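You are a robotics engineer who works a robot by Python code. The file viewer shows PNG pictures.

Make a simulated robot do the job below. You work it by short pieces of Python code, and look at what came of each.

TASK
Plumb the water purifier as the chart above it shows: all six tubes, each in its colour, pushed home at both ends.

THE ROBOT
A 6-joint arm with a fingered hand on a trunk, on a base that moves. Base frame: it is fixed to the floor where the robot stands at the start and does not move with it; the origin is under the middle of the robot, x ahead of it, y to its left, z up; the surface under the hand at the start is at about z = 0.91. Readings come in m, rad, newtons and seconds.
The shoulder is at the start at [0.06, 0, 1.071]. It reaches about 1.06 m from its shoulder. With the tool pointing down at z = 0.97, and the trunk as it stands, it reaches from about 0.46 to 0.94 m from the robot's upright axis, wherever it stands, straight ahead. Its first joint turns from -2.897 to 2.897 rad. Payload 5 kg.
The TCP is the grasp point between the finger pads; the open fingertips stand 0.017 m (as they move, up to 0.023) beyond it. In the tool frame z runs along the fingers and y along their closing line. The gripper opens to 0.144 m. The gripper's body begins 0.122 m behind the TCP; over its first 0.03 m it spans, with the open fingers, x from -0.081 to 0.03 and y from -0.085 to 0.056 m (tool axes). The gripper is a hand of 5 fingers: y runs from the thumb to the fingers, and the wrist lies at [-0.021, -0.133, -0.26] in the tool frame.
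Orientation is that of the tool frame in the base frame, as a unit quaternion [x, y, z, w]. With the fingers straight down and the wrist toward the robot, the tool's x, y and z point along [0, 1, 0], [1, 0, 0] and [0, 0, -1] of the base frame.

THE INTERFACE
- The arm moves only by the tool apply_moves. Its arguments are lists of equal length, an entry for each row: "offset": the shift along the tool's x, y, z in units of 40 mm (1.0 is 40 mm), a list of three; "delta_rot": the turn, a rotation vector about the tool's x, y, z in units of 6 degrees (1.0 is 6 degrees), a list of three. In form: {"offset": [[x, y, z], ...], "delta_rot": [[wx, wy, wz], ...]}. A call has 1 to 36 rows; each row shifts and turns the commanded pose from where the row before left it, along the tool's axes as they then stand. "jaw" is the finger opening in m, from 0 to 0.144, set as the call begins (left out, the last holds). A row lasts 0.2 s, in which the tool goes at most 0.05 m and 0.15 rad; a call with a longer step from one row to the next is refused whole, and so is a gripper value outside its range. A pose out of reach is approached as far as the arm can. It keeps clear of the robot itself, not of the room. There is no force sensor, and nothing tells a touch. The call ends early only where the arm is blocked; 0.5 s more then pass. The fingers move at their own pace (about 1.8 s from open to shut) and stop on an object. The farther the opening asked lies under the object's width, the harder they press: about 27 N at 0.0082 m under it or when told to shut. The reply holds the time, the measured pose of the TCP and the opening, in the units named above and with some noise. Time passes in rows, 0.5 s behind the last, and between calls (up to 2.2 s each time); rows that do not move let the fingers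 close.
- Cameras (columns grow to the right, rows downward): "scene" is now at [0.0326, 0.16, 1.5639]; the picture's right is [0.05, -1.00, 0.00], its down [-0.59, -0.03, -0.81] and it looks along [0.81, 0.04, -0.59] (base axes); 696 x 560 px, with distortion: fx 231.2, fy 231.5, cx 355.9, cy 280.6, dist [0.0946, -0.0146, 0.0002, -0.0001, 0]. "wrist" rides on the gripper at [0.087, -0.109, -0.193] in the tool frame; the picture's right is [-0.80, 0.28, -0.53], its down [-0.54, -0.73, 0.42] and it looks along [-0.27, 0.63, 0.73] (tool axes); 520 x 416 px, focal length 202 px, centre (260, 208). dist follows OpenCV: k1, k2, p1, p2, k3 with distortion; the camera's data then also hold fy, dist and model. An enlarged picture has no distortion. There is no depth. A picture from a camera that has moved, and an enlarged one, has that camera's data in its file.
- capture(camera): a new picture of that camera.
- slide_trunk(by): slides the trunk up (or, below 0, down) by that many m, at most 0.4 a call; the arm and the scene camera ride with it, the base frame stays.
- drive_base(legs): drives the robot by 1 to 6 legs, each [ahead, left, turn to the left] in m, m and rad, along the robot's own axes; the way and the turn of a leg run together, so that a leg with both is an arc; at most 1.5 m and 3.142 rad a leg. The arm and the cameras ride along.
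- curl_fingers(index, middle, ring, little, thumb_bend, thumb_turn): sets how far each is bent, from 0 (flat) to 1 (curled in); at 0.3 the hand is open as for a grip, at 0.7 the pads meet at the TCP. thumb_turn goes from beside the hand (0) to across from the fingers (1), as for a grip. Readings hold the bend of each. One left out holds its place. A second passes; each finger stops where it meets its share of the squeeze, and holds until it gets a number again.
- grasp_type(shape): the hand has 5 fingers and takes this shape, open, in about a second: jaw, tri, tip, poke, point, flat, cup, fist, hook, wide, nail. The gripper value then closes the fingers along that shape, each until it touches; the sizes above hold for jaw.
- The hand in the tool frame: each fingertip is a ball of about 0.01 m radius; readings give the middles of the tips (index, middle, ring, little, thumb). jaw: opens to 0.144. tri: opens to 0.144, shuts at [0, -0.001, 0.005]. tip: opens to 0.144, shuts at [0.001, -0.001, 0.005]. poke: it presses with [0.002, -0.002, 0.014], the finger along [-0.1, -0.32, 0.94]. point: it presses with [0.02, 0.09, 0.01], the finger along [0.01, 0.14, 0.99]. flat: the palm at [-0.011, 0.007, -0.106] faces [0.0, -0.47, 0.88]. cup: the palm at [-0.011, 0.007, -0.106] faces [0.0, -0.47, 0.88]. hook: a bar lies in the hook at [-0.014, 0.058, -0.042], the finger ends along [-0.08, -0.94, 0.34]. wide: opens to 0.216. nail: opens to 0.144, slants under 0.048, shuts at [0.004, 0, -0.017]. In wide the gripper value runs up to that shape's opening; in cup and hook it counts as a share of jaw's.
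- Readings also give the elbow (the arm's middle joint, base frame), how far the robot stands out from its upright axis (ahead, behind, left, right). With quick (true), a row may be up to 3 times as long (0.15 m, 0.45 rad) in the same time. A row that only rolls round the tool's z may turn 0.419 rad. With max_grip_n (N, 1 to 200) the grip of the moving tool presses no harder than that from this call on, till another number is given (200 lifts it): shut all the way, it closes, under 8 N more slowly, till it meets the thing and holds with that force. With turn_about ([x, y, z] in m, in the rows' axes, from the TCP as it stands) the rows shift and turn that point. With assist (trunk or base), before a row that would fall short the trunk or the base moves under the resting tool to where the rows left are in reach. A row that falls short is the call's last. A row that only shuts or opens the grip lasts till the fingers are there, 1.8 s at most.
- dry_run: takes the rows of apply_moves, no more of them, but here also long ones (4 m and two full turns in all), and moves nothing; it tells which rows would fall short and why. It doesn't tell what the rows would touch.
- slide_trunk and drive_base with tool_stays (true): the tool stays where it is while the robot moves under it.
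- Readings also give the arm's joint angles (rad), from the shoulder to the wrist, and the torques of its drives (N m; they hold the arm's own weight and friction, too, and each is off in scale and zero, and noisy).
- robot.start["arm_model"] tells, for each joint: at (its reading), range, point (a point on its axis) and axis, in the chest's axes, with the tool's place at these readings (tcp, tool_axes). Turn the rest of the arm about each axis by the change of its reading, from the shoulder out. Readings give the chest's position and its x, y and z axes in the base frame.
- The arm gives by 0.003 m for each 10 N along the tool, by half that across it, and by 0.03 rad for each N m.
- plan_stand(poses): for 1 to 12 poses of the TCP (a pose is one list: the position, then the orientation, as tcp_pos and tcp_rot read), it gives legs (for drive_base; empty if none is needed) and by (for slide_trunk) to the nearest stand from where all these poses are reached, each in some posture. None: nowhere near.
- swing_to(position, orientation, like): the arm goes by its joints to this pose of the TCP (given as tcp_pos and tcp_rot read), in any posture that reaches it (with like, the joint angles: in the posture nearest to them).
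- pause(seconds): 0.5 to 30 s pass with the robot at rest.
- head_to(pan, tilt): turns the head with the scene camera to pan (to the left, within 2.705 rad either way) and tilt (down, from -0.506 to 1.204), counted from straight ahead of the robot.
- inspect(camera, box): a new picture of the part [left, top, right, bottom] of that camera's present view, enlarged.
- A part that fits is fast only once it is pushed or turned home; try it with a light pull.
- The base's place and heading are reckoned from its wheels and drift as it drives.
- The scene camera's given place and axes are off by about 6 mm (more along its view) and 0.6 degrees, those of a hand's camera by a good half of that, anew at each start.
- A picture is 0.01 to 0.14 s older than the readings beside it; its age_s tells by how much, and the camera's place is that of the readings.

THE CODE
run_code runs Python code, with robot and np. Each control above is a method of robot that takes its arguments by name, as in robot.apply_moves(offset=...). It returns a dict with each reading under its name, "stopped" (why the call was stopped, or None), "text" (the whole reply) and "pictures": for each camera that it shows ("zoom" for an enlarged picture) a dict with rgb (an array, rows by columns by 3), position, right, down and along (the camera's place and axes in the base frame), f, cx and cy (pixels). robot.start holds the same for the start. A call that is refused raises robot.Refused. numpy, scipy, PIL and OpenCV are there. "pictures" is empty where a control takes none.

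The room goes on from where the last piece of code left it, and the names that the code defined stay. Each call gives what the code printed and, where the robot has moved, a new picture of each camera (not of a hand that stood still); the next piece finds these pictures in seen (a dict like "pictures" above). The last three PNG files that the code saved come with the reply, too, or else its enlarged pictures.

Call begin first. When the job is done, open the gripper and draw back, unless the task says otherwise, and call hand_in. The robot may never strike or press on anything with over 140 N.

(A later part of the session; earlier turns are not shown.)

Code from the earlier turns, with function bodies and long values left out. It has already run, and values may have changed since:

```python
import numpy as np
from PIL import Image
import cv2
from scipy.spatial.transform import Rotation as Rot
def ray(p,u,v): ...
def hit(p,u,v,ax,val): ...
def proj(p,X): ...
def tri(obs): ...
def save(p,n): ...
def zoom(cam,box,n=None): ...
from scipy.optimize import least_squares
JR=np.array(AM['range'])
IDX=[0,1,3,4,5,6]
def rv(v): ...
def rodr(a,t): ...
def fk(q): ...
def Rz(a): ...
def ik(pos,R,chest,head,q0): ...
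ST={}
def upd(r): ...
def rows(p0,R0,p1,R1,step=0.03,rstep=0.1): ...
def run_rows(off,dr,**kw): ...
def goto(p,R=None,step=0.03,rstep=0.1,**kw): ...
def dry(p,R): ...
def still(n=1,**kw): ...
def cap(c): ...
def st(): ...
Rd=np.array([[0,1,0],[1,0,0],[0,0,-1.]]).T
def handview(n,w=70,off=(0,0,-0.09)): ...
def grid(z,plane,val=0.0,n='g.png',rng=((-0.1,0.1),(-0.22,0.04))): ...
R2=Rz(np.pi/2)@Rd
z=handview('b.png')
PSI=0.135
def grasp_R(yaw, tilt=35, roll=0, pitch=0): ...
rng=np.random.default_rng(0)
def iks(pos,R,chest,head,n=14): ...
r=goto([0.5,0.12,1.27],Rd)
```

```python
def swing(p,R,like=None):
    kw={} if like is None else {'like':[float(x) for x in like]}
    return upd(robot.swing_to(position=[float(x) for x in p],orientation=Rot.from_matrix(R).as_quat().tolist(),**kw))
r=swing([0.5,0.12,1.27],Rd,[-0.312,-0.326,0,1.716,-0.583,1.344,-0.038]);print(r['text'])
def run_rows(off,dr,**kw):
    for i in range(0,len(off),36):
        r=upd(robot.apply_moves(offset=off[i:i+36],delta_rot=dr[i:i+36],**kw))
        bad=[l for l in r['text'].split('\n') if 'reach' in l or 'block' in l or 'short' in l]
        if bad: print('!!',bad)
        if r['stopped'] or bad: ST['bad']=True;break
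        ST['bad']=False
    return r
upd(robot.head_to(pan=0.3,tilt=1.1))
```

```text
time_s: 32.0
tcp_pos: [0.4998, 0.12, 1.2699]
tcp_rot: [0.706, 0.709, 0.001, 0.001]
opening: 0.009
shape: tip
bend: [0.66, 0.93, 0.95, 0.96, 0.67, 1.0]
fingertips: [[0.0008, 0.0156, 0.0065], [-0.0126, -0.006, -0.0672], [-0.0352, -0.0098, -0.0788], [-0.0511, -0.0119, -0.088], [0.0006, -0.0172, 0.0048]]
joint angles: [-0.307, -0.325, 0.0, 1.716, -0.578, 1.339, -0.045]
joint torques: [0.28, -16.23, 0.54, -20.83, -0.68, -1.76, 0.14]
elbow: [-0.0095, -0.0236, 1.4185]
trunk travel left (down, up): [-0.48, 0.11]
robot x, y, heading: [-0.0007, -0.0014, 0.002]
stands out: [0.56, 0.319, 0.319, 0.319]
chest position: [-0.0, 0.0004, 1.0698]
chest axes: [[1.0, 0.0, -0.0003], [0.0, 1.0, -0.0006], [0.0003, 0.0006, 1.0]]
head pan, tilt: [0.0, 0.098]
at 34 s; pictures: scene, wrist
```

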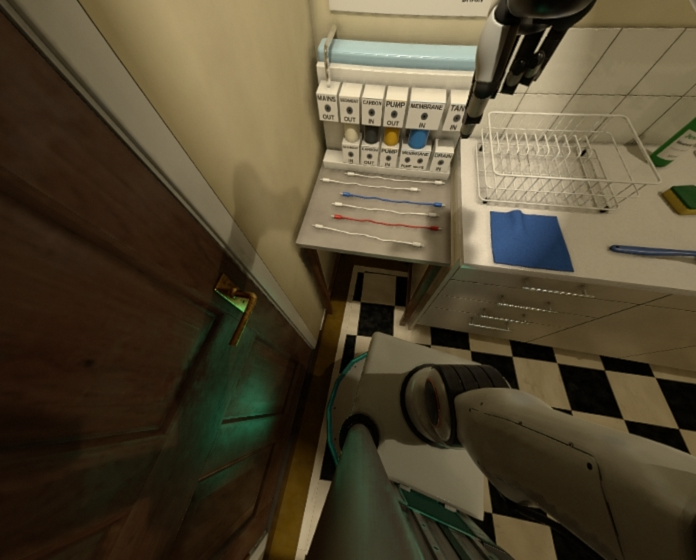

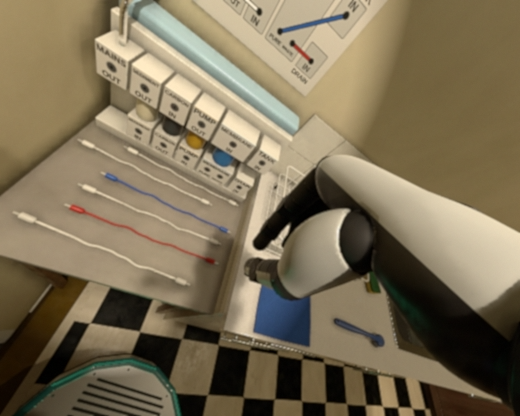

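```python
RM=Rz(PSI)   # room -> base
def B(p): return RM@np.array(p,float)
def RO(p): return np.array(p,float)@RM
def GR(yaw,tilt=35,roll=0,pitch=0): return grasp_R(np.radians(yaw)+PSI,tilt,roll,pitch)
HS=np.array([[0.001,0.018,0.006,0.010],[0.003,0.033,-0.015,0.012],[0.006,0.047,-0.045,0.013],[0.01,0.048,-0.10,0.015],
[0,-0.019,0.005,0.01],[0,-0.03,-0.025,0.014],[0,-0.04,-0.07,0.016],[0.005,-0.03,-0.11,0.027],
[-0.016,0.04,-0.052,0.012],[-0.014,0.008,-0.05,0.011],[-0.04,0.04,-0.06,0.012],[-0.038,0.008,-0.06,0.011],[-0.066,0.035,-0.072,0.012],[-0.06,0.005,-0.07,0.011],[-0.068,0.04,-0.11,0.014],
[-0.02,0,-0.135,0.045],[-0.02,-0.06,-0.17,0.045],[0.093,-0.115,-0.203,0.028],[0.04,-0.11,-0.21,0.015],[-0.021,-0.10,-0.215,0.05],[-0.021,-0.133,-0.26,0.06]])
HN=['itip','iDIP','iPIP','iMCP','ttip','tIP','tMCP','tbase','mPIP','mDIP','rPIP','rDIP','lPIP','lDIP','lMCP','palm','palm2','cam','cambar','flange','wrist','j6','j5','fore','elbow']
BOX={'wall':([-2,0.485,0],[2,1,3]),'back':([0.99,-3,0],[2,1,3]),'table':([0.47,-0.07,0.8],[1,0.49,0.855]),'blocks':([0.877,-0.04,0.855],[1,0.45,1.115]),'plinth':([0.868,-0.05,0.855],[1,0.45,0.885]),
'plate':([0.92,-0.05,0.855],[1,0.46,1.18]),'pipe':([0.885,0.39,1.1],[1,0.43,1.23]),'counter':([0.43,-2,0],[1,-0.07,0.912]),'rack':([0.62,-0.5,0.9],[1,-0.11,1.04])}
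def clear(p,R,P=None):
    C=HS[:,:3]@R.T+p;r=HS[:,3]
    if P is not None:
        C=np.vstack([C,P[5],P[5]-0.06*(P[5]-P[4])/np.linalg.norm(P[5]-P[4]),P[4],P[3]]);r=np.r_[r,0.06,0.06,0.07,0.08]
    C=C@RM;out=[]
    for n,(lo,hi) in BOX.items():
        d=np.linalg.norm(np.maximum(0,np.maximum(np.array(lo)-C,C-np.array(hi))),axis=1)-r
        i=int(d.argmin());out.append((round(float(d[i]),3),n,HN[i]))
    return sorted(out)
def sim(wps,q=None,p=None,R=None,chest=None,verbose=True):
    q=ST['q'].copy() if q is None else np.array(q,float);p=ST['p'] if p is None else p;R=ST['R'] if R is None else R;chest=ST['chest'] if chest is None else chest
    ok=True
    for (p1,R1) in wps:
        p1=np.array(p1);w=Rot.from_matrix(R.T@R1).as_rotvec();n=int(max(1,np.ceil(np.linalg.norm(p1-p)/0.03),np.ceil(np.linalg.norm(w)/0.1)))
        worst={};emax=0;dq=0;m6=9;mar=9
        for i in range(1,n+1):
            pi=p+(p1-p)*i/n;Ri=R@rv(w*i/n);qn,e,P=ik(pi,Ri,chest,ST['head'],q)
            dq=max(dq,np.abs(qn-q).max());q=qn;emax=max(emax,e);m6=min(m6,abs(q[5]));mar=min(mar,np.minimum(q-JR[:,0],JR[:,1]-q)[IDX].min())
            for d,a,b in clear(pi,Ri,P):
                if a not in worst or d<worst[a][0]: worst[a]=(d,a,b)
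        if emax>0.002 or mar<0.03: ok=False
        if verbose: print('q',q.round(2),'err %.3f dq %.2f min|q6| %.2f margin %.2f'%(emax,dq,m6,mar),sorted(worst.values())[:2])
        p,R=p1,R1
    return ok,q
for dz in [0,-0.1]:
  print(dz)
  sim([(B([0.62,0.15,1.1]),GR(45,35,20)),(B([0.75,0.19,1.076]),GR(0,35,35)),(B([0.86,0.41,1.076]),GR(0,35,45)),(B([0.86,0.34,0.928]),GR(0,35,40)),(B([0.86,0.0,0.928]),GR(0,35,20)),(B([0.7,0.2,1.0]),GR(0,35,20)),(B([0.56,0.38,0.95]),GR(90,35,0)),(B([0.56,0.38,0.87]),GR(90,35,0)),(B([0.78,0.42,0.87]),GR(90,35,0))],chest=ST['chest']+[0,0,dz])
```

```text
0
q [-0.33 -0.08  0.    1.97 -0.24  0.75  1.12] err 0.000 dq 0.11 min|q6| 0.75 margin 0.59 [(0.158, 'rack', 'lMCP'), (0.218, 'blocks', 'iPIP')]
q [-0.48  0.33  0.    1.51 -0.63  1.06  2.16] err 0.000 dq 0.15 min|q6| 0.76 margin 0.62 [(0.113, 'blocks', 'itip'), (0.156, 'plate', 'itip')]
q [-0.66  1.14  0.    0.21 -0.69  1.62  2.02] err 0.004 dq 0.38 min|q6| 1.09 margin 0.17 [(0.003, 'blocks', 'itip'), (0.016, 'pipe', 'ttip')]
q [-0.6   0.93  0.    0.94 -0.6   1.03  2.3 ] err 0.000 dq 0.25 min|q6| 1.03 margin 0.42 [(0.003, 'blocks', 'itip'), (0.018, 'plinth', 'itip')]
q [-0.23  0.69  0.    1.36 -0.85  0.84  2.16] err 0.000 dq 0.06 min|q6| 0.84 margin 0.71 [(0.003, 'blocks', 'itip'), (0.019, 'plinth', 'itip')]
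q [-0.64  0.36  0.    1.69 -1.    1.11  2.46] err 0.000 dq 0.06 min|q6| 0.85 margin 0.54 [(0.021, 'blocks', 'itip'), (0.036, 'plinth', 'itip')]
q [-0.67  0.2   0.    2.15 -0.95 -0.12  1.79] err 0.004 dq 1.63 min|q6| 0.05 margin 0.00 [(0.081, 'table', 'itip'), (0.091, 'wall', 'itip')]
q [-0.67  0.37  0.    2.17 -0.25 -0.3   1.18] err 0.000 dq 0.39 min|q6| 0.17 margin 0.40 [(0.001, 'table', 'itip'), (0.091, 'wall', 'itip')]
q [-0.55  0.83  0.    1.37 -2.03 -0.23  2.86] err 0.000 dq 0.30 min|q6| 0.18 margin 0.14 [(0.001, 'table', 'itip'), (0.034, 'blocks', 'iMCP')]
-0.1
q [-0.33 -0.11  0.    1.76 -0.32  1.04  1.02] err 0.000 dq 0.32 min|q6| 1.04 margin 0.81 [(0.158, 'rack', 'lMCP'), (0.218, 'blocks', 'iPIP')]
q [-0.48  0.31  0.    1.3  -0.68  1.34  1.98] err 0.000 dq 0.13 min|q6| 1.05 margin 0.84 [(0.113, 'blocks', 'itip'), (0.156, 'plate', 'itip')]
q [-0.66  1.03  0.    0.21 -0.71  1.68  1.98] err 0.030 dq 0.35 min|q6| 1.36 margin 0.17 [(0.003, 'blocks', 'itip'), (0.016, 'pipe', 'ttip')]
q [-0.6   0.89  0.    0.77 -0.63  1.28  2.15] err 0.021 dq 0.30 min|q6| 1.28 margin 0.17 [(0.003, 'blocks', 'itip'), (0.018, 'plinth', 'itip')]
q [-0.23  0.6   0.    1.25 -0.8   1.03  1.95] err 0.000 dq 0.08 min|q6| 1.03 margin 0.81 [(0.003, 'blocks', 'itip'), (0.019, 'plinth', 'itip')]
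q [-0.64  0.28  0.    1.54 -0.99  1.33  2.23] err 0.000 dq 0.06 min|q6| 1.05 margin 0.78 [(0.021, 'blocks', 'itip'), (0.036, 'plinth', 'itip')]
q [-0.67  0.04  0.    2.05  0.35  0.24  0.33] err 0.000 dq 0.35 min|q6| 0.23 margin 0.50 [(0.081, 'table', 'itip'), (0.091, 'wall', 'itip')]
q [-0.67  0.16  0.    2.13  1.63  0.1  -0.89] err 0.000 dq 0.71 min|q6| 0.10 margin 0.43 [(0.001, 'table', 'itip'), (0.091, 'wall', 'itip')]
q [-0.55  0.7   0.    1.33  0.49  0.37  0.05] err 0.000 dq 0.23 min|q6| 0.12 margin 0.52 [(0.001, 'table', 'itip'), (0.034, 'blocks', 'iMCP')]
at 34 s; pictures: none, as the robot has not moved
```

```python
b=B([0.05,0.10,0])
for z in [0.95,0.87]:
  print(z)
  sim([(B([0.62,0.15,1.1]),GR(45,35,20)),(B([0.75,0.19,1.076]),GR(0,35,35)),(B([0.86,0.41,1.076]),GR(0,35,45)),(B([0.86,0.34,0.928]),GR(0,35,40)),(B([0.86,0.0,0.928]),GR(0,35,20)),(B([0.7,0.2,1.0]),GR(0,35,20)),(B([0.56,0.38,0.95]),GR(90,35,0)),(B([0.56,0.38,0.87]),GR(90,35,0)),(B([0.78,0.42,0.87]),GR(90,35,0))],chest=np.array([b[0],b[1],z]),p=ST['p']+b+[0,0,z-1.07])
```

```text
0.95
q [-0.08 -0.27  0.    1.86 -0.17  1.13  0.68] err 0.000 dq 0.07 min|q6| 1.13 margin 0.71 [(0.158, 'rack', 'lMCP'), (0.205, 'wall', 'cam')]
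q [-0.32  0.09  0.    1.53 -0.59  1.27  1.84] err 0.000 dq 0.15 min|q6| 1.11 margin 0.73 [(0.113, 'blocks', 'itip'), (0.156, 'plate', 'itip')]
q [-0.57  0.65  0.    0.76 -0.61  1.52  1.98] err 0.000 dq 0.14 min|q6| 1.29 margin 0.73 [(0.003, 'blocks', 'itip'), (0.016, 'pipe', 'ttip')]
q [-0.49  0.55  0.    1.28 -0.54  1.05  2.16] err 0.000 dq 0.12 min|q6| 1.05 margin 0.85 [(0.003, 'blocks', 'itip'), (0.018, 'plinth', 'itip')]
q [-0.07  0.43  0.    1.46 -0.7   0.91  1.83] err 0.000 dq 0.04 min|q6| 0.91 margin 0.87 [(0.003, 'blocks', 'itip'), (0.019, 'plinth', 'itip')]
q [-0.5   0.03  0.    1.81 -0.93  1.22  2.14] err 0.000 dq 0.06 min|q6| 0.92 margin 0.76 [(0.021, 'blocks', 'itip'), (0.036, 'plinth', 'itip')]
q [-0.5  -0.23  0.    2.28  0.61  0.39 -0.1 ] err 0.000 dq 0.28 min|q6| 0.33 margin 0.28 [(0.081, 'table', 'itip'), (0.091, 'wall', 'itip')]
q [-0.5  -0.11  0.    2.38  1.37  0.25 -0.82] err 0.000 dq 0.33 min|q6| 0.25 margin 0.19 [(0.001, 'table', 'itip'), (0.091, 'wall', 'itip')]
q [-0.42  0.45  0.    1.66  0.85  0.39 -0.4 ] err 0.000 dq 0.10 min|q6| 0.26 margin 0.26 [(0.001, 'table', 'itip'), (0.034, 'blocks', 'iMCP')]
0.87
q [-0.08 -0.23  0.    1.63 -0.26  1.36  0.63] err 0.000 dq 0.07 min|q6| 1.34 margin 0.87 [(0.158, 'rack', 'lMCP'), (0.202, 'table', 'itip')]
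q [-0.32  0.13  0.    1.29 -0.66  1.52  1.7 ] err 0.000 dq 0.14 min|q6| 1.34 margin 0.96 [(0.113, 'blocks', 'itip'), (0.156, 'plate', 'itip')]
q [-0.57  0.86  0.    0.21 -0.8   1.96  1.73] err 0.009 dq 0.27 min|q6| 1.54 margin 0.17 [(0.003, 'blocks', 'itip'), (0.016, 'pipe', 'ttip')]
q [-0.49  0.53  0.    1.11 -0.58  1.27  2.03] err 0.000 dq 0.26 min|q6| 1.27 margin 0.36 [(0.003, 'blocks', 'itip'), (0.018, 'plinth', 'itip')]
q [-0.07  0.4   0.    1.31 -0.7   1.1   1.67] err 0.000 dq 0.04 min|q6| 1.10 margin 1.00 [(0.003, 'blocks', 'itip'), (0.019, 'plinth', 'itip')]
q [-0.5   0.01  0.    1.63 -0.95  1.43  1.96] err 0.000 dq 0.06 min|q6| 1.12 margin 0.94 [(0.021, 'blocks', 'itip'), (0.036, 'plinth', 'itip')]
q [-0.5  -0.3   0.    2.13  0.3   0.6   0.12] err 0.000 dq 0.19 min|q6| 0.57 margin 0.43 [(0.081, 'table', 'itip'), (0.091, 'wall', 'itip')]
q [-0.5  -0.23  0.    2.28  0.61  0.39 -0.1 ] err 0.000 dq 0.13 min|q6| 0.39 margin 0.29 [(0.001, 'table', 'itip'), (0.091, 'wall', 'itip')]
q [-0.42  0.37  0.    1.57  0.52  0.52 -0.12] err 0.000 dq 0.10 min|q6| 0.39 margin 0.36 [(0.001, 'table', 'itip'), (0.034, 'blocks', 'iMCP')]
at 34 s; pictures: none, as the robot has not moved
```

```python
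r=upd(robot.drive_base(legs=[[0.036,0.10,0]]));print(r['stopped'],r['robot x, y, heading'])
r=upd(robot.slide_trunk(by=-0.12));st()
ok,_=sim([(B([0.62,0.15,1.1]),GR(45,35,20)),(B([0.75,0.19,1.05]),GR(0,35,35))])
if ok:
    goto(B([0.62,0.15,1.1]),GR(45,35,20));goto(B([0.75,0.19,1.05]),GR(0,35,35));st()
upd(robot.head_to(pan=0.13,tilt=0.6))
```

```text
None [0.0366, 0.1003, 0.003]
p [0.5361 0.2238 1.1499] quat [0.705, 0.709, 0.001, 0.001] open 0.009 q [-0.311 -0.325  0.     1.719 -0.579  1.333 -0.04 ] chest [0.0364 0.1014 0.9524] hd 0.003
q [-0.09 -0.27  0.    1.86 -0.17  1.12  0.7 ] err 0.000 dq 0.07 min|q6| 1.12 margin 0.70 [(0.158, 'rack', 'lMCP'), (0.207, 'wall', 'cam')]
q [-0.33  0.09  0.    1.6  -0.57  1.19  1.89] err 0.000 dq 0.15 min|q6| 1.08 margin 0.71 [(0.113, 'blocks', 'itip'), (0.156, 'plate', 'itip')]
p [0.718  0.2877 1.049 ] quat [0.914, -0.029, 0.264, -0.306] open 0.009 q [-0.328  0.094  0.     1.592 -0.567  1.201  1.88 ] chest [0.0369 0.1016 0.9523] hd 0.003
at 44 s; pictures: scene, wrist
```

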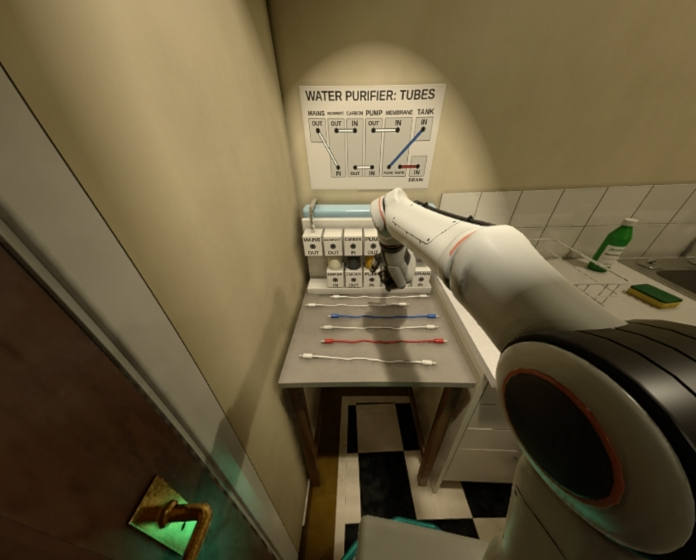

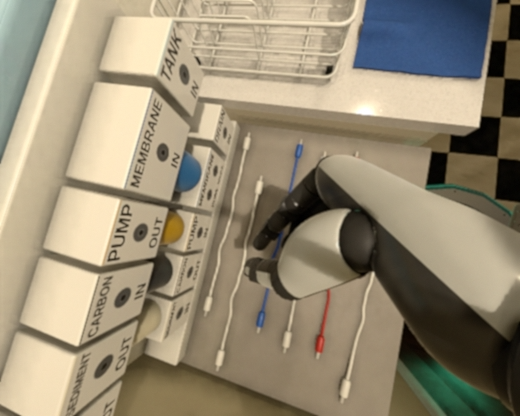

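```python
zoom('wrist',[120,130,210,202],'a.png');zoom('wrist',[305,350,385,414],'b.png')
ok,_=sim([(B([0.62,0.15,1.05]),GR(45,35,20)),(B([0.72,0.15,0.98]),Rz(PSI)@rv([0,-0.6,0])@Rd)])
```

```text
q [-0.08 -0.27  0.    1.99 -0.11  0.97  0.71] err 0.000 dq 0.16 min|q6| 0.97 margin 0.58 [(0.126, 'blocks', 'itip'), (0.137, 'rack', 'lMCP')]
q [-0.24 -0.14  0.    2.28 -2.81  0.31  2.7 ] err 0.000 dq 0.61 min|q6| 0.18 margin 0.06 [(0.1, 'table', 'ttip'), (0.126, 'blocks', 'iDIP')]
at 44 s; pictures: a.png, b.png
```

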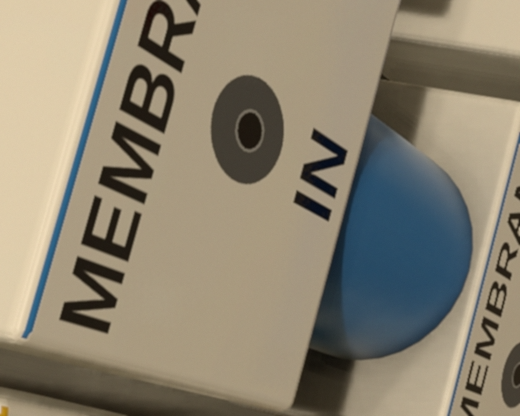

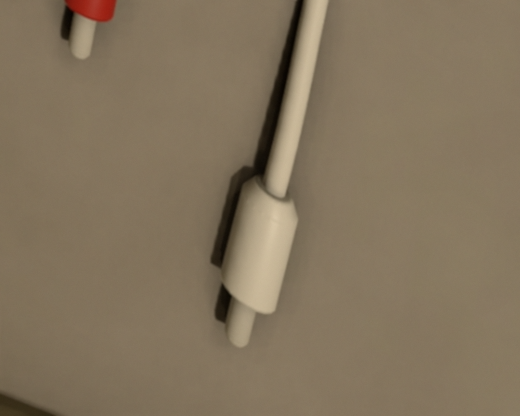

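```python
PORT={'mains':[0.812,0.526,1.077],'sedout':[0.823,0.452,1.077],'carbin':[0.8342,0.3784,1.077],'pumpout':[0.8446,0.3051,1.076],'membin':[0.8567,0.2094,1.076],'tank':[0.8729,0.11,1.075],
'sedin':[0.8217,0.4504,0.9295],'carbout':[0.8292,0.3766,0.9304],'pumpin':[0.8437,0.3047,0.9275],'pure':[0.8545,0.2333,0.9268],'waste':[0.8586,0.186,0.928],'drain':[0.8719,0.1099,0.9261]}
PORT={k:np.array(v) for k,v in PORT.items()}
def find_disc(z,X,debug=None):
    # rectify to the panel plane around X, find the dark disc nearest the middle
    s=0.0002;N=260
    g=(np.arange(N)-(N-1)/2)*s;A,Bz=np.meshgrid(-g,-g)
    W=X+A[...,None]*RM[:,1]+Bz[...,None]*np.array([0,0,1.])
    uv=proj(z,W.reshape(-1,3)).reshape(N,N,2).astype(np.float32)
    gray=z['rgb'].astype(np.float32).mean(2)
    im=cv2.remap(gray,uv[...,0],uv[...,1],cv2.INTER_LINEAR,borderValue=255)
    im=cv2.GaussianBlur(im,(0,0),1.5)
    best=None
    yy,xx=np.mgrid[-70:71,-70:71];rr=np.hypot(xx,yy)
    ker=((rr<48)&(rr>28))/((rr<48)&(rr>28)).sum()*-1.0+((rr>58)&(rr<68))/((rr>58)&(rr<68)).sum()
    sc=cv2.filter2D(im,-1,ker.astype(np.float32));sc[:60]=sc[-60:]=0;sc[:,:60]=sc[:,-60:]=0
    cy,cx=np.unravel_index(sc.argmax(),sc.shape)
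    an=np.linspace(0,2*np.pi,72,endpoint=False);rs=np.arange(38,70,0.5)
    pr=cv2.remap(im,(cx+np.outer(np.cos(an),rs)).astype(np.float32),(cy+np.outer(np.sin(an),rs)).astype(np.float32),cv2.INTER_LINEAR,borderMode=cv2.BORDER_REPLICATE)
    gr=np.gradient(pr,axis=1);e=rs[gr.argmax(1)]
    px=cx+np.cos(an)*e;py=cy+np.sin(an)*e
    f=lambda c:np.hypot(px-c[0],py-c[1])-c[2]
    so=least_squares(f,[cx,cy,53],loss='cauchy',f_scale=1.0);c=so.x;res=np.abs(f(c))
    Xc=X-(c[0]-(N-1)/2)*s*RM[:,1]-(c[1]-(N-1)/2)*s*np.array([0,0,1.])
    good=(res<2).mean()
    if debug is not None:
        d=cv2.cvtColor(np.clip(im,0,255).astype(np.uint8),cv2.COLOR_GRAY2RGB);cv2.circle(d,(int(c[0]),int(c[1])),int(c[2]),(255,0,0),1);debug.append(cv2.resize(d,(130,130)))
    return proj(z,Xc),c[2]*s,good,sc.max()
OBS=[]
def see_ports(cam,names=None,debug=None,store=True):
    p=cap(cam);H,W=p['rgb'].shape[:2];out=[]
    for k in (names or PORT):
        X=PORT[k];d=X-p['position']
        if d@p['along']<0.05 or (d@RM[:,0])/np.linalg.norm(d)<0.2: continue
        u=proj(p,X)
        if not(15<u[0]<W-15 and 15<u[1]<H-15): continue
        w,h=(44,35) if cam=='wrist' else (58,47)
        l=np.clip(u[0]-w,0,W-2*w);t=np.clip(u[1]-h,0,H-2*h)
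        z=zoom(cam,[l,t,l+2*w,t+2*h])
        uv,rad,good,sc=find_disc(z,X,debug)
        if good>0.8 and 0.009<rad<0.0125 and sc>15:
            o=dict(cam=cam,k=k,n=np.array([(uv[0]-z['cx'])/z['f'],(uv[1]-z['cy'])/z['f']]),pos=z['position'].copy(),Rc=np.array([z['right'],z['down'],z['along']]).T,rad=rad,t=ST['r']['time_s'],head=ST['r']['head pan, tilt'])
            out.append(o)
    if store: OBS.extend(out)
    return out
dbg=[];o=see_ports('wrist',debug=dbg);print([(x['k'],round(x['rad'],4)) for x in o])
o=see_ports('scene',debug=dbg);print([(x['k'],round(x['rad'],4)) for x in o])
def sheet(l,n,c=6):
    l=l+[l[0]*0]*(-len(l)%c);Image.fromarray(np.vstack([np.hstack(l[i:i+c]) for i in range(0,len(l),c)])).save(n)
sheet(dbg,'a.png')
CP=[(B([0.66,0.19,1.0]),GR(0,45,35)),(B([0.66,0.25,0.97]),GR(0,55,60)),(B([0.70,0.18,0.97]),GR(25,50,70)),(B([0.72,0.1,1.0]),GR(50,35,20)),(B([0.72,0.2,1.0]),GR(90,20,-10)),(B([0.72,0.1,1.1]),GR(90,0.1,-25)),(B([0.68,0.25,1.1]),GR(60,10,0)),(B([0.68,0.28,1.05]),GR(10,35,10)),(B([0.66,0.1,1.05]),GR(0,35,10))]
sim(CP)
```

```text
[('sedout', np.float64(0.0104)), ('carbin', np.float64(0.0104)), ('pumpout', np.float64(0.0105)), ('membin', np.float64(0.0104)), ('tank', np.float64(0.0105)), ('pumpin', np.float64(0.0103)), ('pure', np.float64(0.0103)), ('drain', np.float64(0.0103))]
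[('mains', np.float64(0.0108)), ('sedout', np.float64(0.0108)), ('carbin', np.float64(0.0108)), ('pumpout', np.float64(0.0108)), ('sedin', np.float64(0.0108)), ('carbout', np.float64(0.0108)), ('pumpin', np.float64(0.0108)), ('drain', np.float64(0.0109))]
q [-0.44 -0.2   0.    2.09 -0.74  0.9   2.4 ] err 0.000 dq 0.14 min|q6| 0.90 margin 0.47 [(0.116, 'table', 'lPIP'), (0.135, 'blocks', 'itip')]
q [-0.47 -0.21  0.    2.27 -0.45  0.46  2.81] err 0.000 dq 0.10 min|q6| 0.46 margin 0.19 [(0.066, 'table', 'lPIP'), (0.202, 'blocks', 'itip')]
q [0.06 0.07 0.   1.98 0.58 1.03 0.91] err 0.000 dq 0.49 min|q6| 0.44 margin 0.31 [(0.067, 'table', 'lPIP'), (0.111, 'rack', 'wrist')]
q [0.04 0.06 0.   1.77 0.1  0.89 0.42] err 0.000 dq 0.06 min|q6| 0.89 margin 0.62 [(0.07, 'rack', 'lMCP'), (0.072, 'table', 'lPIP')]
q [-0.14 -0.    0.    1.91  0.5   0.55 -0.5 ] err 0.000 dq 0.12 min|q6| 0.55 margin 0.66 [(0.079, 'rack', 'lMCP'), (0.103, 'blocks', 'iPIP')]
q [-0.1  -0.2   0.    1.93 -0.01  0.38 -0.19] err 0.000 dq 0.11 min|q6| 0.38 margin 0.63 [(0.108, 'blocks', 'iPIP'), (0.146, 'table', 'ttip')]
q [-0.52  0.02  0.    1.53 -0.81  1.28  0.72] err 0.000 dq 0.34 min|q6| 0.48 margin 0.67 [(0.101, 'wall', 'cam'), (0.126, 'blocks', 'iDIP')]
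q [-0.71  0.05  0.    1.7  -1.14  1.43  2.03] err 0.000 dq 0.13 min|q6| 1.27 margin 0.87 [(0.079, 'wall', 'j6'), (0.15, 'blocks', 'iPIP')]
q [-0.4  -0.14  0.    1.9  -1.08  1.31  1.97] err 0.000 dq 0.05 min|q6| 1.31 margin 0.67 [(0.1, 'wall', 'j6'), (0.149, 'rack', 'iPIP')]
at 44 s; pictures: a.png
```

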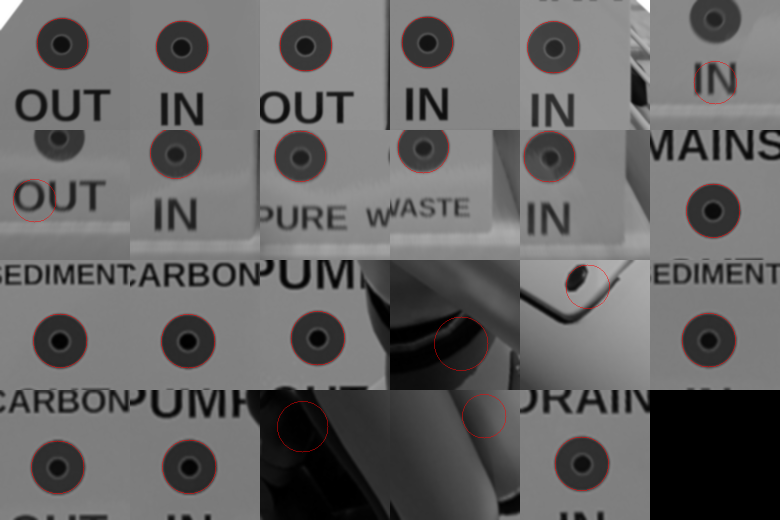

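```python
for k in PORT: PORT[k]=PORT[k]+B([-0.004,0,0.002])
for p_,R_ in CP:
    goto(p_,R_);still(2)
    if ST['bad']: break
    a=see_ports('wrist');b_=see_ports('scene');print(len(a),len(b_),ST['r']['robot x, y, heading'])
def calib(OBS,fix=None):
    ks=list(PORT);X0=np.array([PORT[k] for k in ks])
    def res(x):
        X=X0+x[12:].reshape(-1,3);out=[]
        for o in OBS:
            c=x[0:6] if o['cam']=='wrist' else x[6:12]
            Rc=o['Rc']@rv(c[3:]);pos=o['pos']+o['Rc']@c[:3]
            v=(X[ks.index(o['k'])]-pos)@Rc
            out.append((v[:2]/v[2]-o['n'])*np.linalg.norm(v)/0.0007*v[2]**2/(v@v))
        return np.r_[np.ravel(out),x[0:3]/0.004,x[3:6]/0.007,x[6:9]/0.007,x[9:12]/0.011]
    s=least_squares(res,np.zeros(12+36),loss='soft_l1')
    r=res(s.x)[:2*len(OBS)].reshape(-1,2)*0.7
    return s.x[:6],s.x[6:12],{k:X0[i]+s.x[12:].reshape(-1,3)[i] for i,k in enumerate(ks)},r,np.sqrt(np.diag(np.linalg.inv(s.jac.T@s.jac)))
cw,cs,PN,r,sd=calib(OBS)
print(cw,cs,sd[:15]);
for k in PN: print(k,PN[k],RO(PN[k]))
for t in sorted(set(o['t'] for o in OBS)):
    for cam in ['wrist','scene']:
        m=[i for i,o in enumerate(OBS) if o['t']==t and o['cam']==cam]
        if m: print(t,cam,len(m),r[m].mean(0).round(2),r[m].std(0).round(2))
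```

```text
11 7 [0.0366, 0.1004, 0.003]
10 11 [0.0366, 0.1004, 0.003]
9 12 [0.0366, 0.1004, 0.003]
10 11 [0.0366, 0.1004, 0.003]
6 8 [0.0366, 0.1004, 0.003]
10 10 [0.0366, 0.1004, 0.003]
9 8 [0.0366, 0.1004, 0.003]
4 1 [0.0366, 0.1004, 0.003]
8 7 [0.0366, 0.1004, 0.003]
[-0.0047 -0.0029 -0.0011  0.0009  0.0064 -0.0055] [-0.0022  0.0001 -0.0061  0.0091 -0.0056  0.    ] [0.0007 0.0008 0.0006 0.0018 0.0018 0.0013 0.0034 0.0035 0.0015 0.0038 0.0037 0.0017 0.0009 0.0006 0.0006]
mains [0.822  0.5378 1.0749] [0.8869 0.4222 1.0749]
sedout [0.833  0.4637 1.0748] [0.8879 0.3474 1.0748]
carbin [0.844  0.3896 1.0747] [0.8887 0.2725 1.0747]
pumpout [0.8545 0.3152 1.0749] [0.8891 0.1974 1.0749]
membin [0.8686 0.218  1.075 ] [0.89   0.0991 1.075 ]
tank [0.8829 0.1167 1.0752] [ 0.8906 -0.0032  1.0752]
sedin [0.8332 0.4633 0.9247] [0.888  0.3469 0.9247]
carbout [0.8435 0.389  0.925 ] [0.8881 0.2719 0.925 ]
pumpin [0.8542 0.3147 0.9251] [0.8888 0.1969 0.9251]
pure [0.8647 0.2415 0.9251] [0.8893 0.1229 0.9251]
waste [0.8708 0.1939 0.9256] [0.889  0.075  0.9256]
drain [0.8828 0.1163 0.925 ] [ 0.8904 -0.0035  0.925 ]
44.3 wrist 8 [0.08 0.71] [0.05 0.09]
44.3 scene 8 [0.03 0.  ] [0.01 0.02]
46.1 wrist 11 [-0.57  0.38] [0.26 0.07]
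46.1 scene 7 [-0.01 -0.  ] [0.03 0.02]
48.7 wrist 10 [-0.08 -0.3 ] [0.12 0.17]
48.7 scene 11 [ 0.06 -0.07] [0.05 0.02]
51.1 wrist 9 [ 0.28 -0.93] [0.12 0.16]
51.1 scene 12 [0.02 0.01] [0.04 0.03]
54.4 wrist 10 [-0.4   0.17] [0.35 0.28]
54.4 scene 11 [-0.04 -0.01] [0.04 0.03]
57.4 wrist 6 [-0.14 -0.46] [0.15 0.26]
57.4 scene 8 [0.02 0.05] [0.04 0.02]
59.3 wrist 10 [0.34 0.2 ] [0.11 0.14]
59.3 scene 10 [-0.03  0.  ] [0.03 0.03]
62.3 wrist 9 [-0.09  0.04] [0.07 0.07]
62.3 scene 8 [-0.06 -0.01] [0.04 0.03]
65.4 wrist 4 [ 0.46 -0.13] [0.12 0.15]
65.4 scene 1 [0.02 0.06] [0. 0.]
67.8 wrist 8 [ 0.27 -0.19] [0.1  0.09]
67.8 scene 7 [0.01 0.06] [0.03 0.01]
at 68 s; pictures: scene, wrist, 320_zoom.png, 321_zoom.png, 322_zoom.png
```

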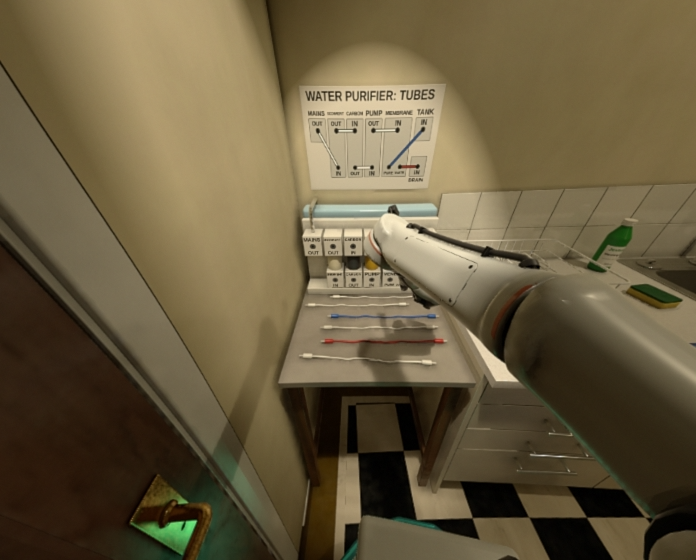

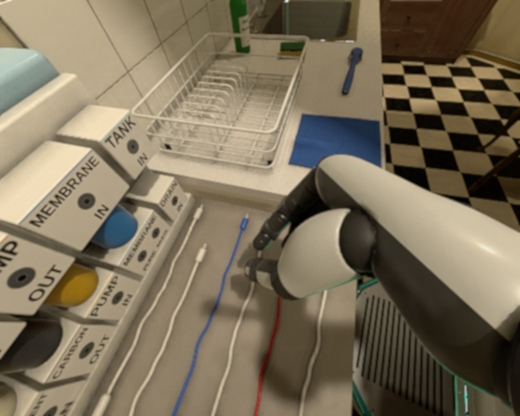

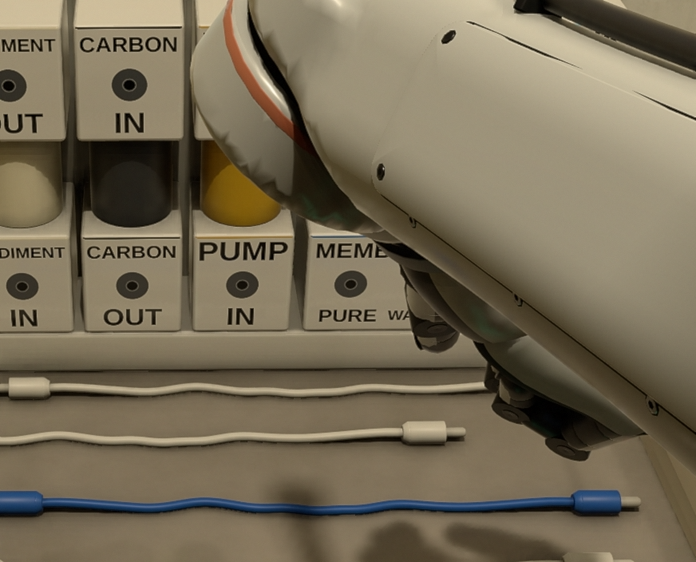

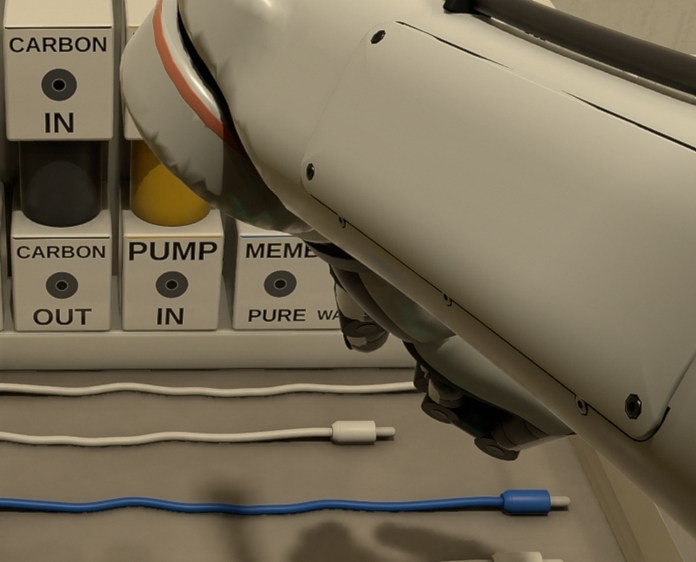

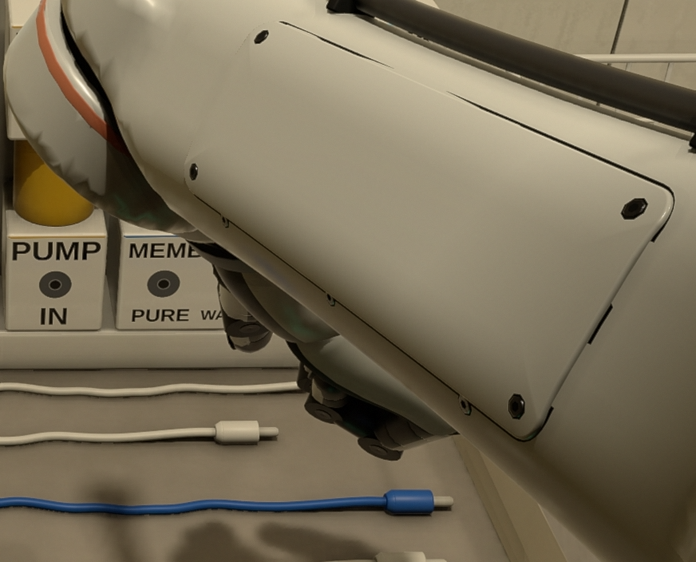

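```python
PORT=PN
A=np.array([PORT[k] for k in PORT]);pf=np.polyfit(A[:,1],A[:,0],1);PSI=float(np.arctan(-pf[0]));RM=Rz(PSI);print(PSI)
for k in PORT: print(k,RO(PORT[k]))
CAL={'wrist':cw,'scene':cs}
def fixcam(p,cam):
    c=CAL[cam];R=np.array([p['right'],p['down'],p['along']]).T;p=dict(p)
    p['position']=p['position']+R@c[:3];R=R@rv(c[3:]);p['right'],p['down'],p['along']=R.T;p['cam']=cam;return p
def cap(c): return fixcam(robot.capture(camera=c)['pictures'][c],c)
def zoom(cam,box,n=None):
    p=fixcam(robot.inspect(camera=cam,box=[int(round(b)) for b in box])['pictures']['zoom'],cam)
    if n: save(p,n)
    return p
def zat(cam,X,w=None,n=None):
    p=cap(cam);H,W=p['rgb'].shape[:2];u=proj(p,X);w=w or (44 if cam=='wrist' else 58);h=w*H/W
    l=np.clip(u[0]-w,0,W-2*w);t=np.clip(u[1]-h,0,H-2*h)
    return zoom(cam,[l,t,l+2*w,t+2*h],n)
ok,_=sim([(B([0.58,0.33,0.95]),GR(90,35,0))])
if ok: goto(B([0.58,0.33,0.95]),GR(90,35,0));still(2);st()
Zs=zat('scene',B([0.57,0.38,0.862]),n='a.png');Zw=zat('wrist',B([0.57,0.38,0.862]),n='b.png')
```

```text
0.14236274290353454
mains [0.89   0.4157 1.0749]
sedout [0.8904 0.3409 1.0748]
carbin [0.8907 0.2659 1.0747]
pumpout [0.8906 0.1908 1.0749]
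membin [0.8907 0.0925 1.075 ]
tank [ 0.8905 -0.0097  1.0752]
sedin [0.8905 0.3404 0.9247]
carbout [0.8901 0.2654 0.925 ]
pumpin [0.8902 0.1903 0.9251]
pure [0.8902 0.1164 0.9251]
waste [0.8895 0.0684 0.9256]
drain [ 0.8904 -0.0101  0.925 ]
q [-0.36 -0.21  0.    2.27  0.76  0.49 -0.39] err 0.000 dq 0.30 min|q6| 0.38 margin 0.27 [(0.081, 'table', 'itip'), (0.141, 'wall', 'itip')]
p [0.5275 0.4085 0.9505] quat [0.624, 0.722, 0.198, -0.224] open 0.009 q [-0.361 -0.218  0.     2.267  0.754  0.485 -0.393] chest [0.0359 0.1027 0.9526] hd 0.003
at 72 s; pictures: scene, wrist, a.png, b.png
```

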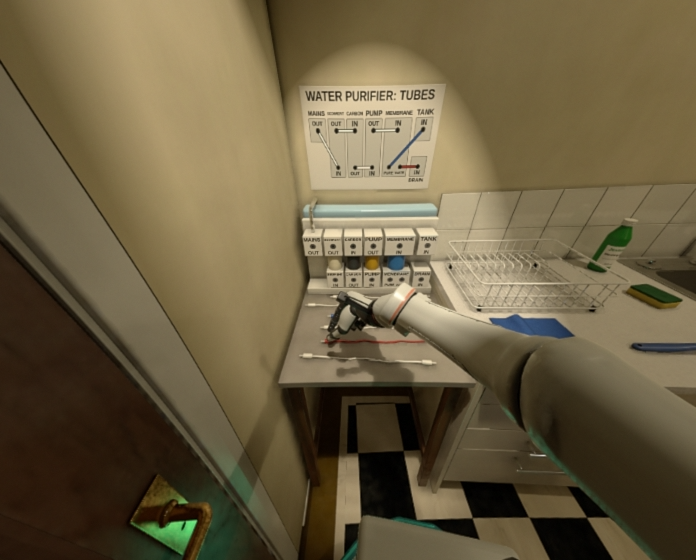

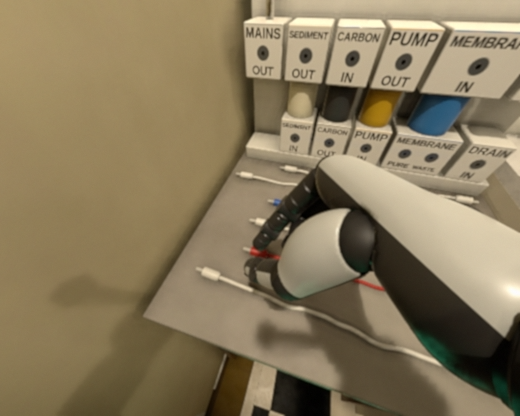

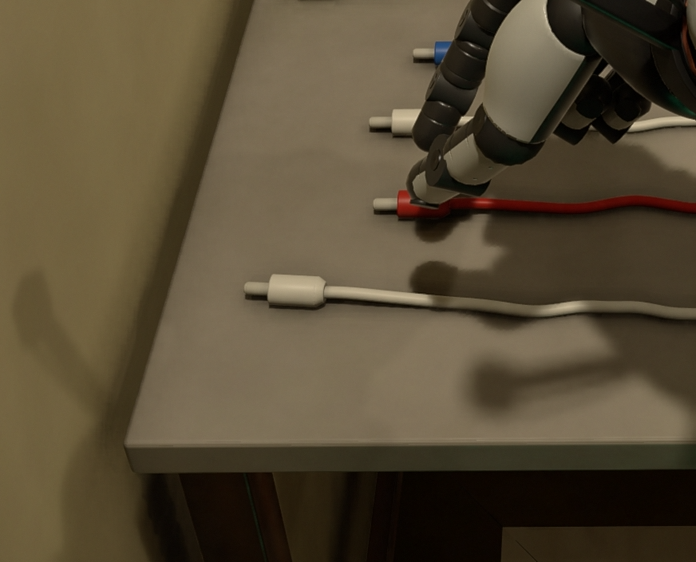

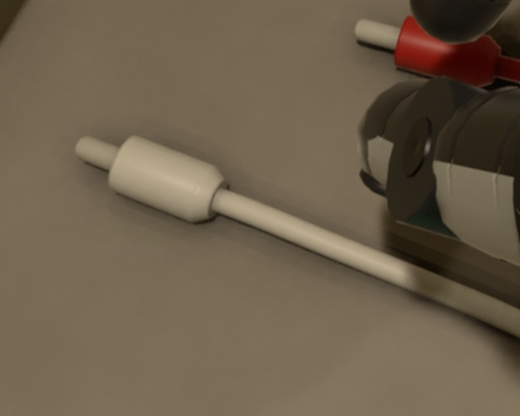

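```python
a,e=tri([(Zs,244,289),(Zw,77,146)]);b,e2=tri([(Zs,325,292),(Zw,219,199)]);print(RO(a),e,RO(b),e2,np.linalg.norm(a-b))
ds=(a-Zs['position'])@Zs['along'];dw=((a+b)/2-Zw['position'])@Zw['along'];print(ds,33*ds/Zs['f'],15*ds/Zs['f'],dw,Zw['f'])
print(RO(hit(Zs,269,290,2,a[2])))
c,e=tri([(Zs,373,205),(Zw,356,29)]);print(RO(c),e)
Image.fromarray(Zs['rgb'][250:330,230:350]).resize((840,560),Image.BICUBIC).save('a.png')
Image.fromarray(Zw['rgb'][110:250,60:260]).resize((800,560),Image.BICUBIC).save('b.png')
```

```text
[0.5734 0.4344 0.8569] [np.float64(0.0008595278315854328), np.float64(0.0008595278315851577)] [0.5714 0.3923 0.8559] [np.float64(0.0003755693396477202), np.float64(0.0003755693396479104)] 0.042154583315273504
0.7227150614319029 0.01694344773177948 0.007701567150808855 0.3173927365677194 1190.7
[0.572  0.4206 0.8569]
[0.6297 0.3749 0.8551] [np.float64(0.0006341144789478926), np.float64(0.0006341144789477469)]
at 72 s; pictures: a.png, b.png
```

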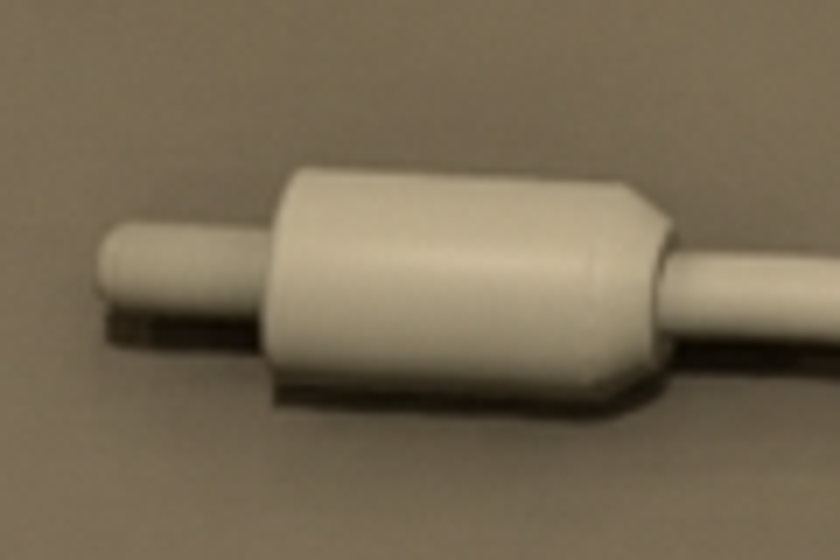

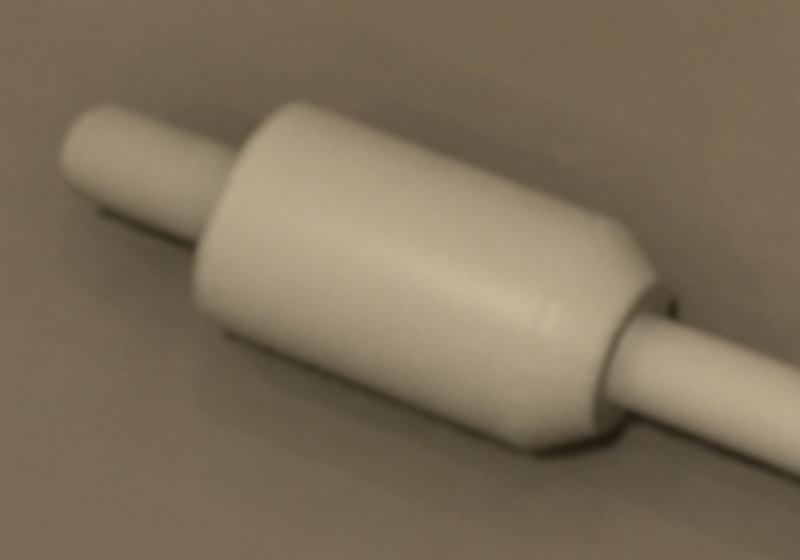

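```python
def topmap(n='m.png',z=0.856,x=(0.44,0.92),y=(-0.12,0.52),s=0.0007,cam='scene'):
    p=cap(cam);xs=np.arange(x[1],x[0],-s);ys=np.arange(y[1],y[0],-s)
    Y,X=np.meshgrid(ys,xs);W=np.stack([X,Y,X*0+z],-1).reshape(-1,3)@RM.T
    u=proj(p,W);H_,W_=p['rgb'].shape[:2]
    zz=zoom(cam,[max(0,u[:,0].min()-3),max(0,u[:,1].min()-3),min(W_,u[:,0].max()+3),min(H_,u[:,1].max()+3)])
    uv=proj(zz,W).reshape(*X.shape,2).astype(np.float32)
    im=cv2.remap(zz['rgb'],uv[...,0],uv[...,1],cv2.INTER_CUBIC);im=np.clip((im/255.)**0.8*270,0,255).astype(np.uint8)
    for a in np.arange(np.ceil(x[0]*20)/20,x[1],0.05):
        r_=int(round((x[1]-a)/s));cv2.putText(im,'%.2f'%a,(0,r_+4),0,0.4,(255,255,0),1)
        for b in np.arange(np.ceil(y[0]*20)/20,y[1],0.05):
            c_=int(round((y[1]-b)/s));cv2.circle(im,(c_,r_),1,(0,255,0),-1);cv2.putText(im,'%.2f'%b,(c_-14,im.shape[0]-3),0,0.4,(255,255,0),1)
    Image.fromarray(im).save(n);ST['map']=(x[1],y[1],s,z)
def mp(c,r):
    x1,y1,s,z=ST['map'];return np.array([x1-r*s,y1-c*s,z])
PARK=(B([0.58,-0.05,1.15]),GR(70,35,10))
ok,_=sim([PARK])
if ok: goto(*PARK)
topmap()
```

```text
q [ 0.54 -0.09  0.    1.6   0.2   1.56 -0.6 ] err 0.000 dq 0.08 min|q6| 0.56 margin 0.31 [(0.085, 'rack', 'lPIP'), (0.094, 'table', 'itip')]
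at 76 s; pictures: scene, wrist, m.png
```

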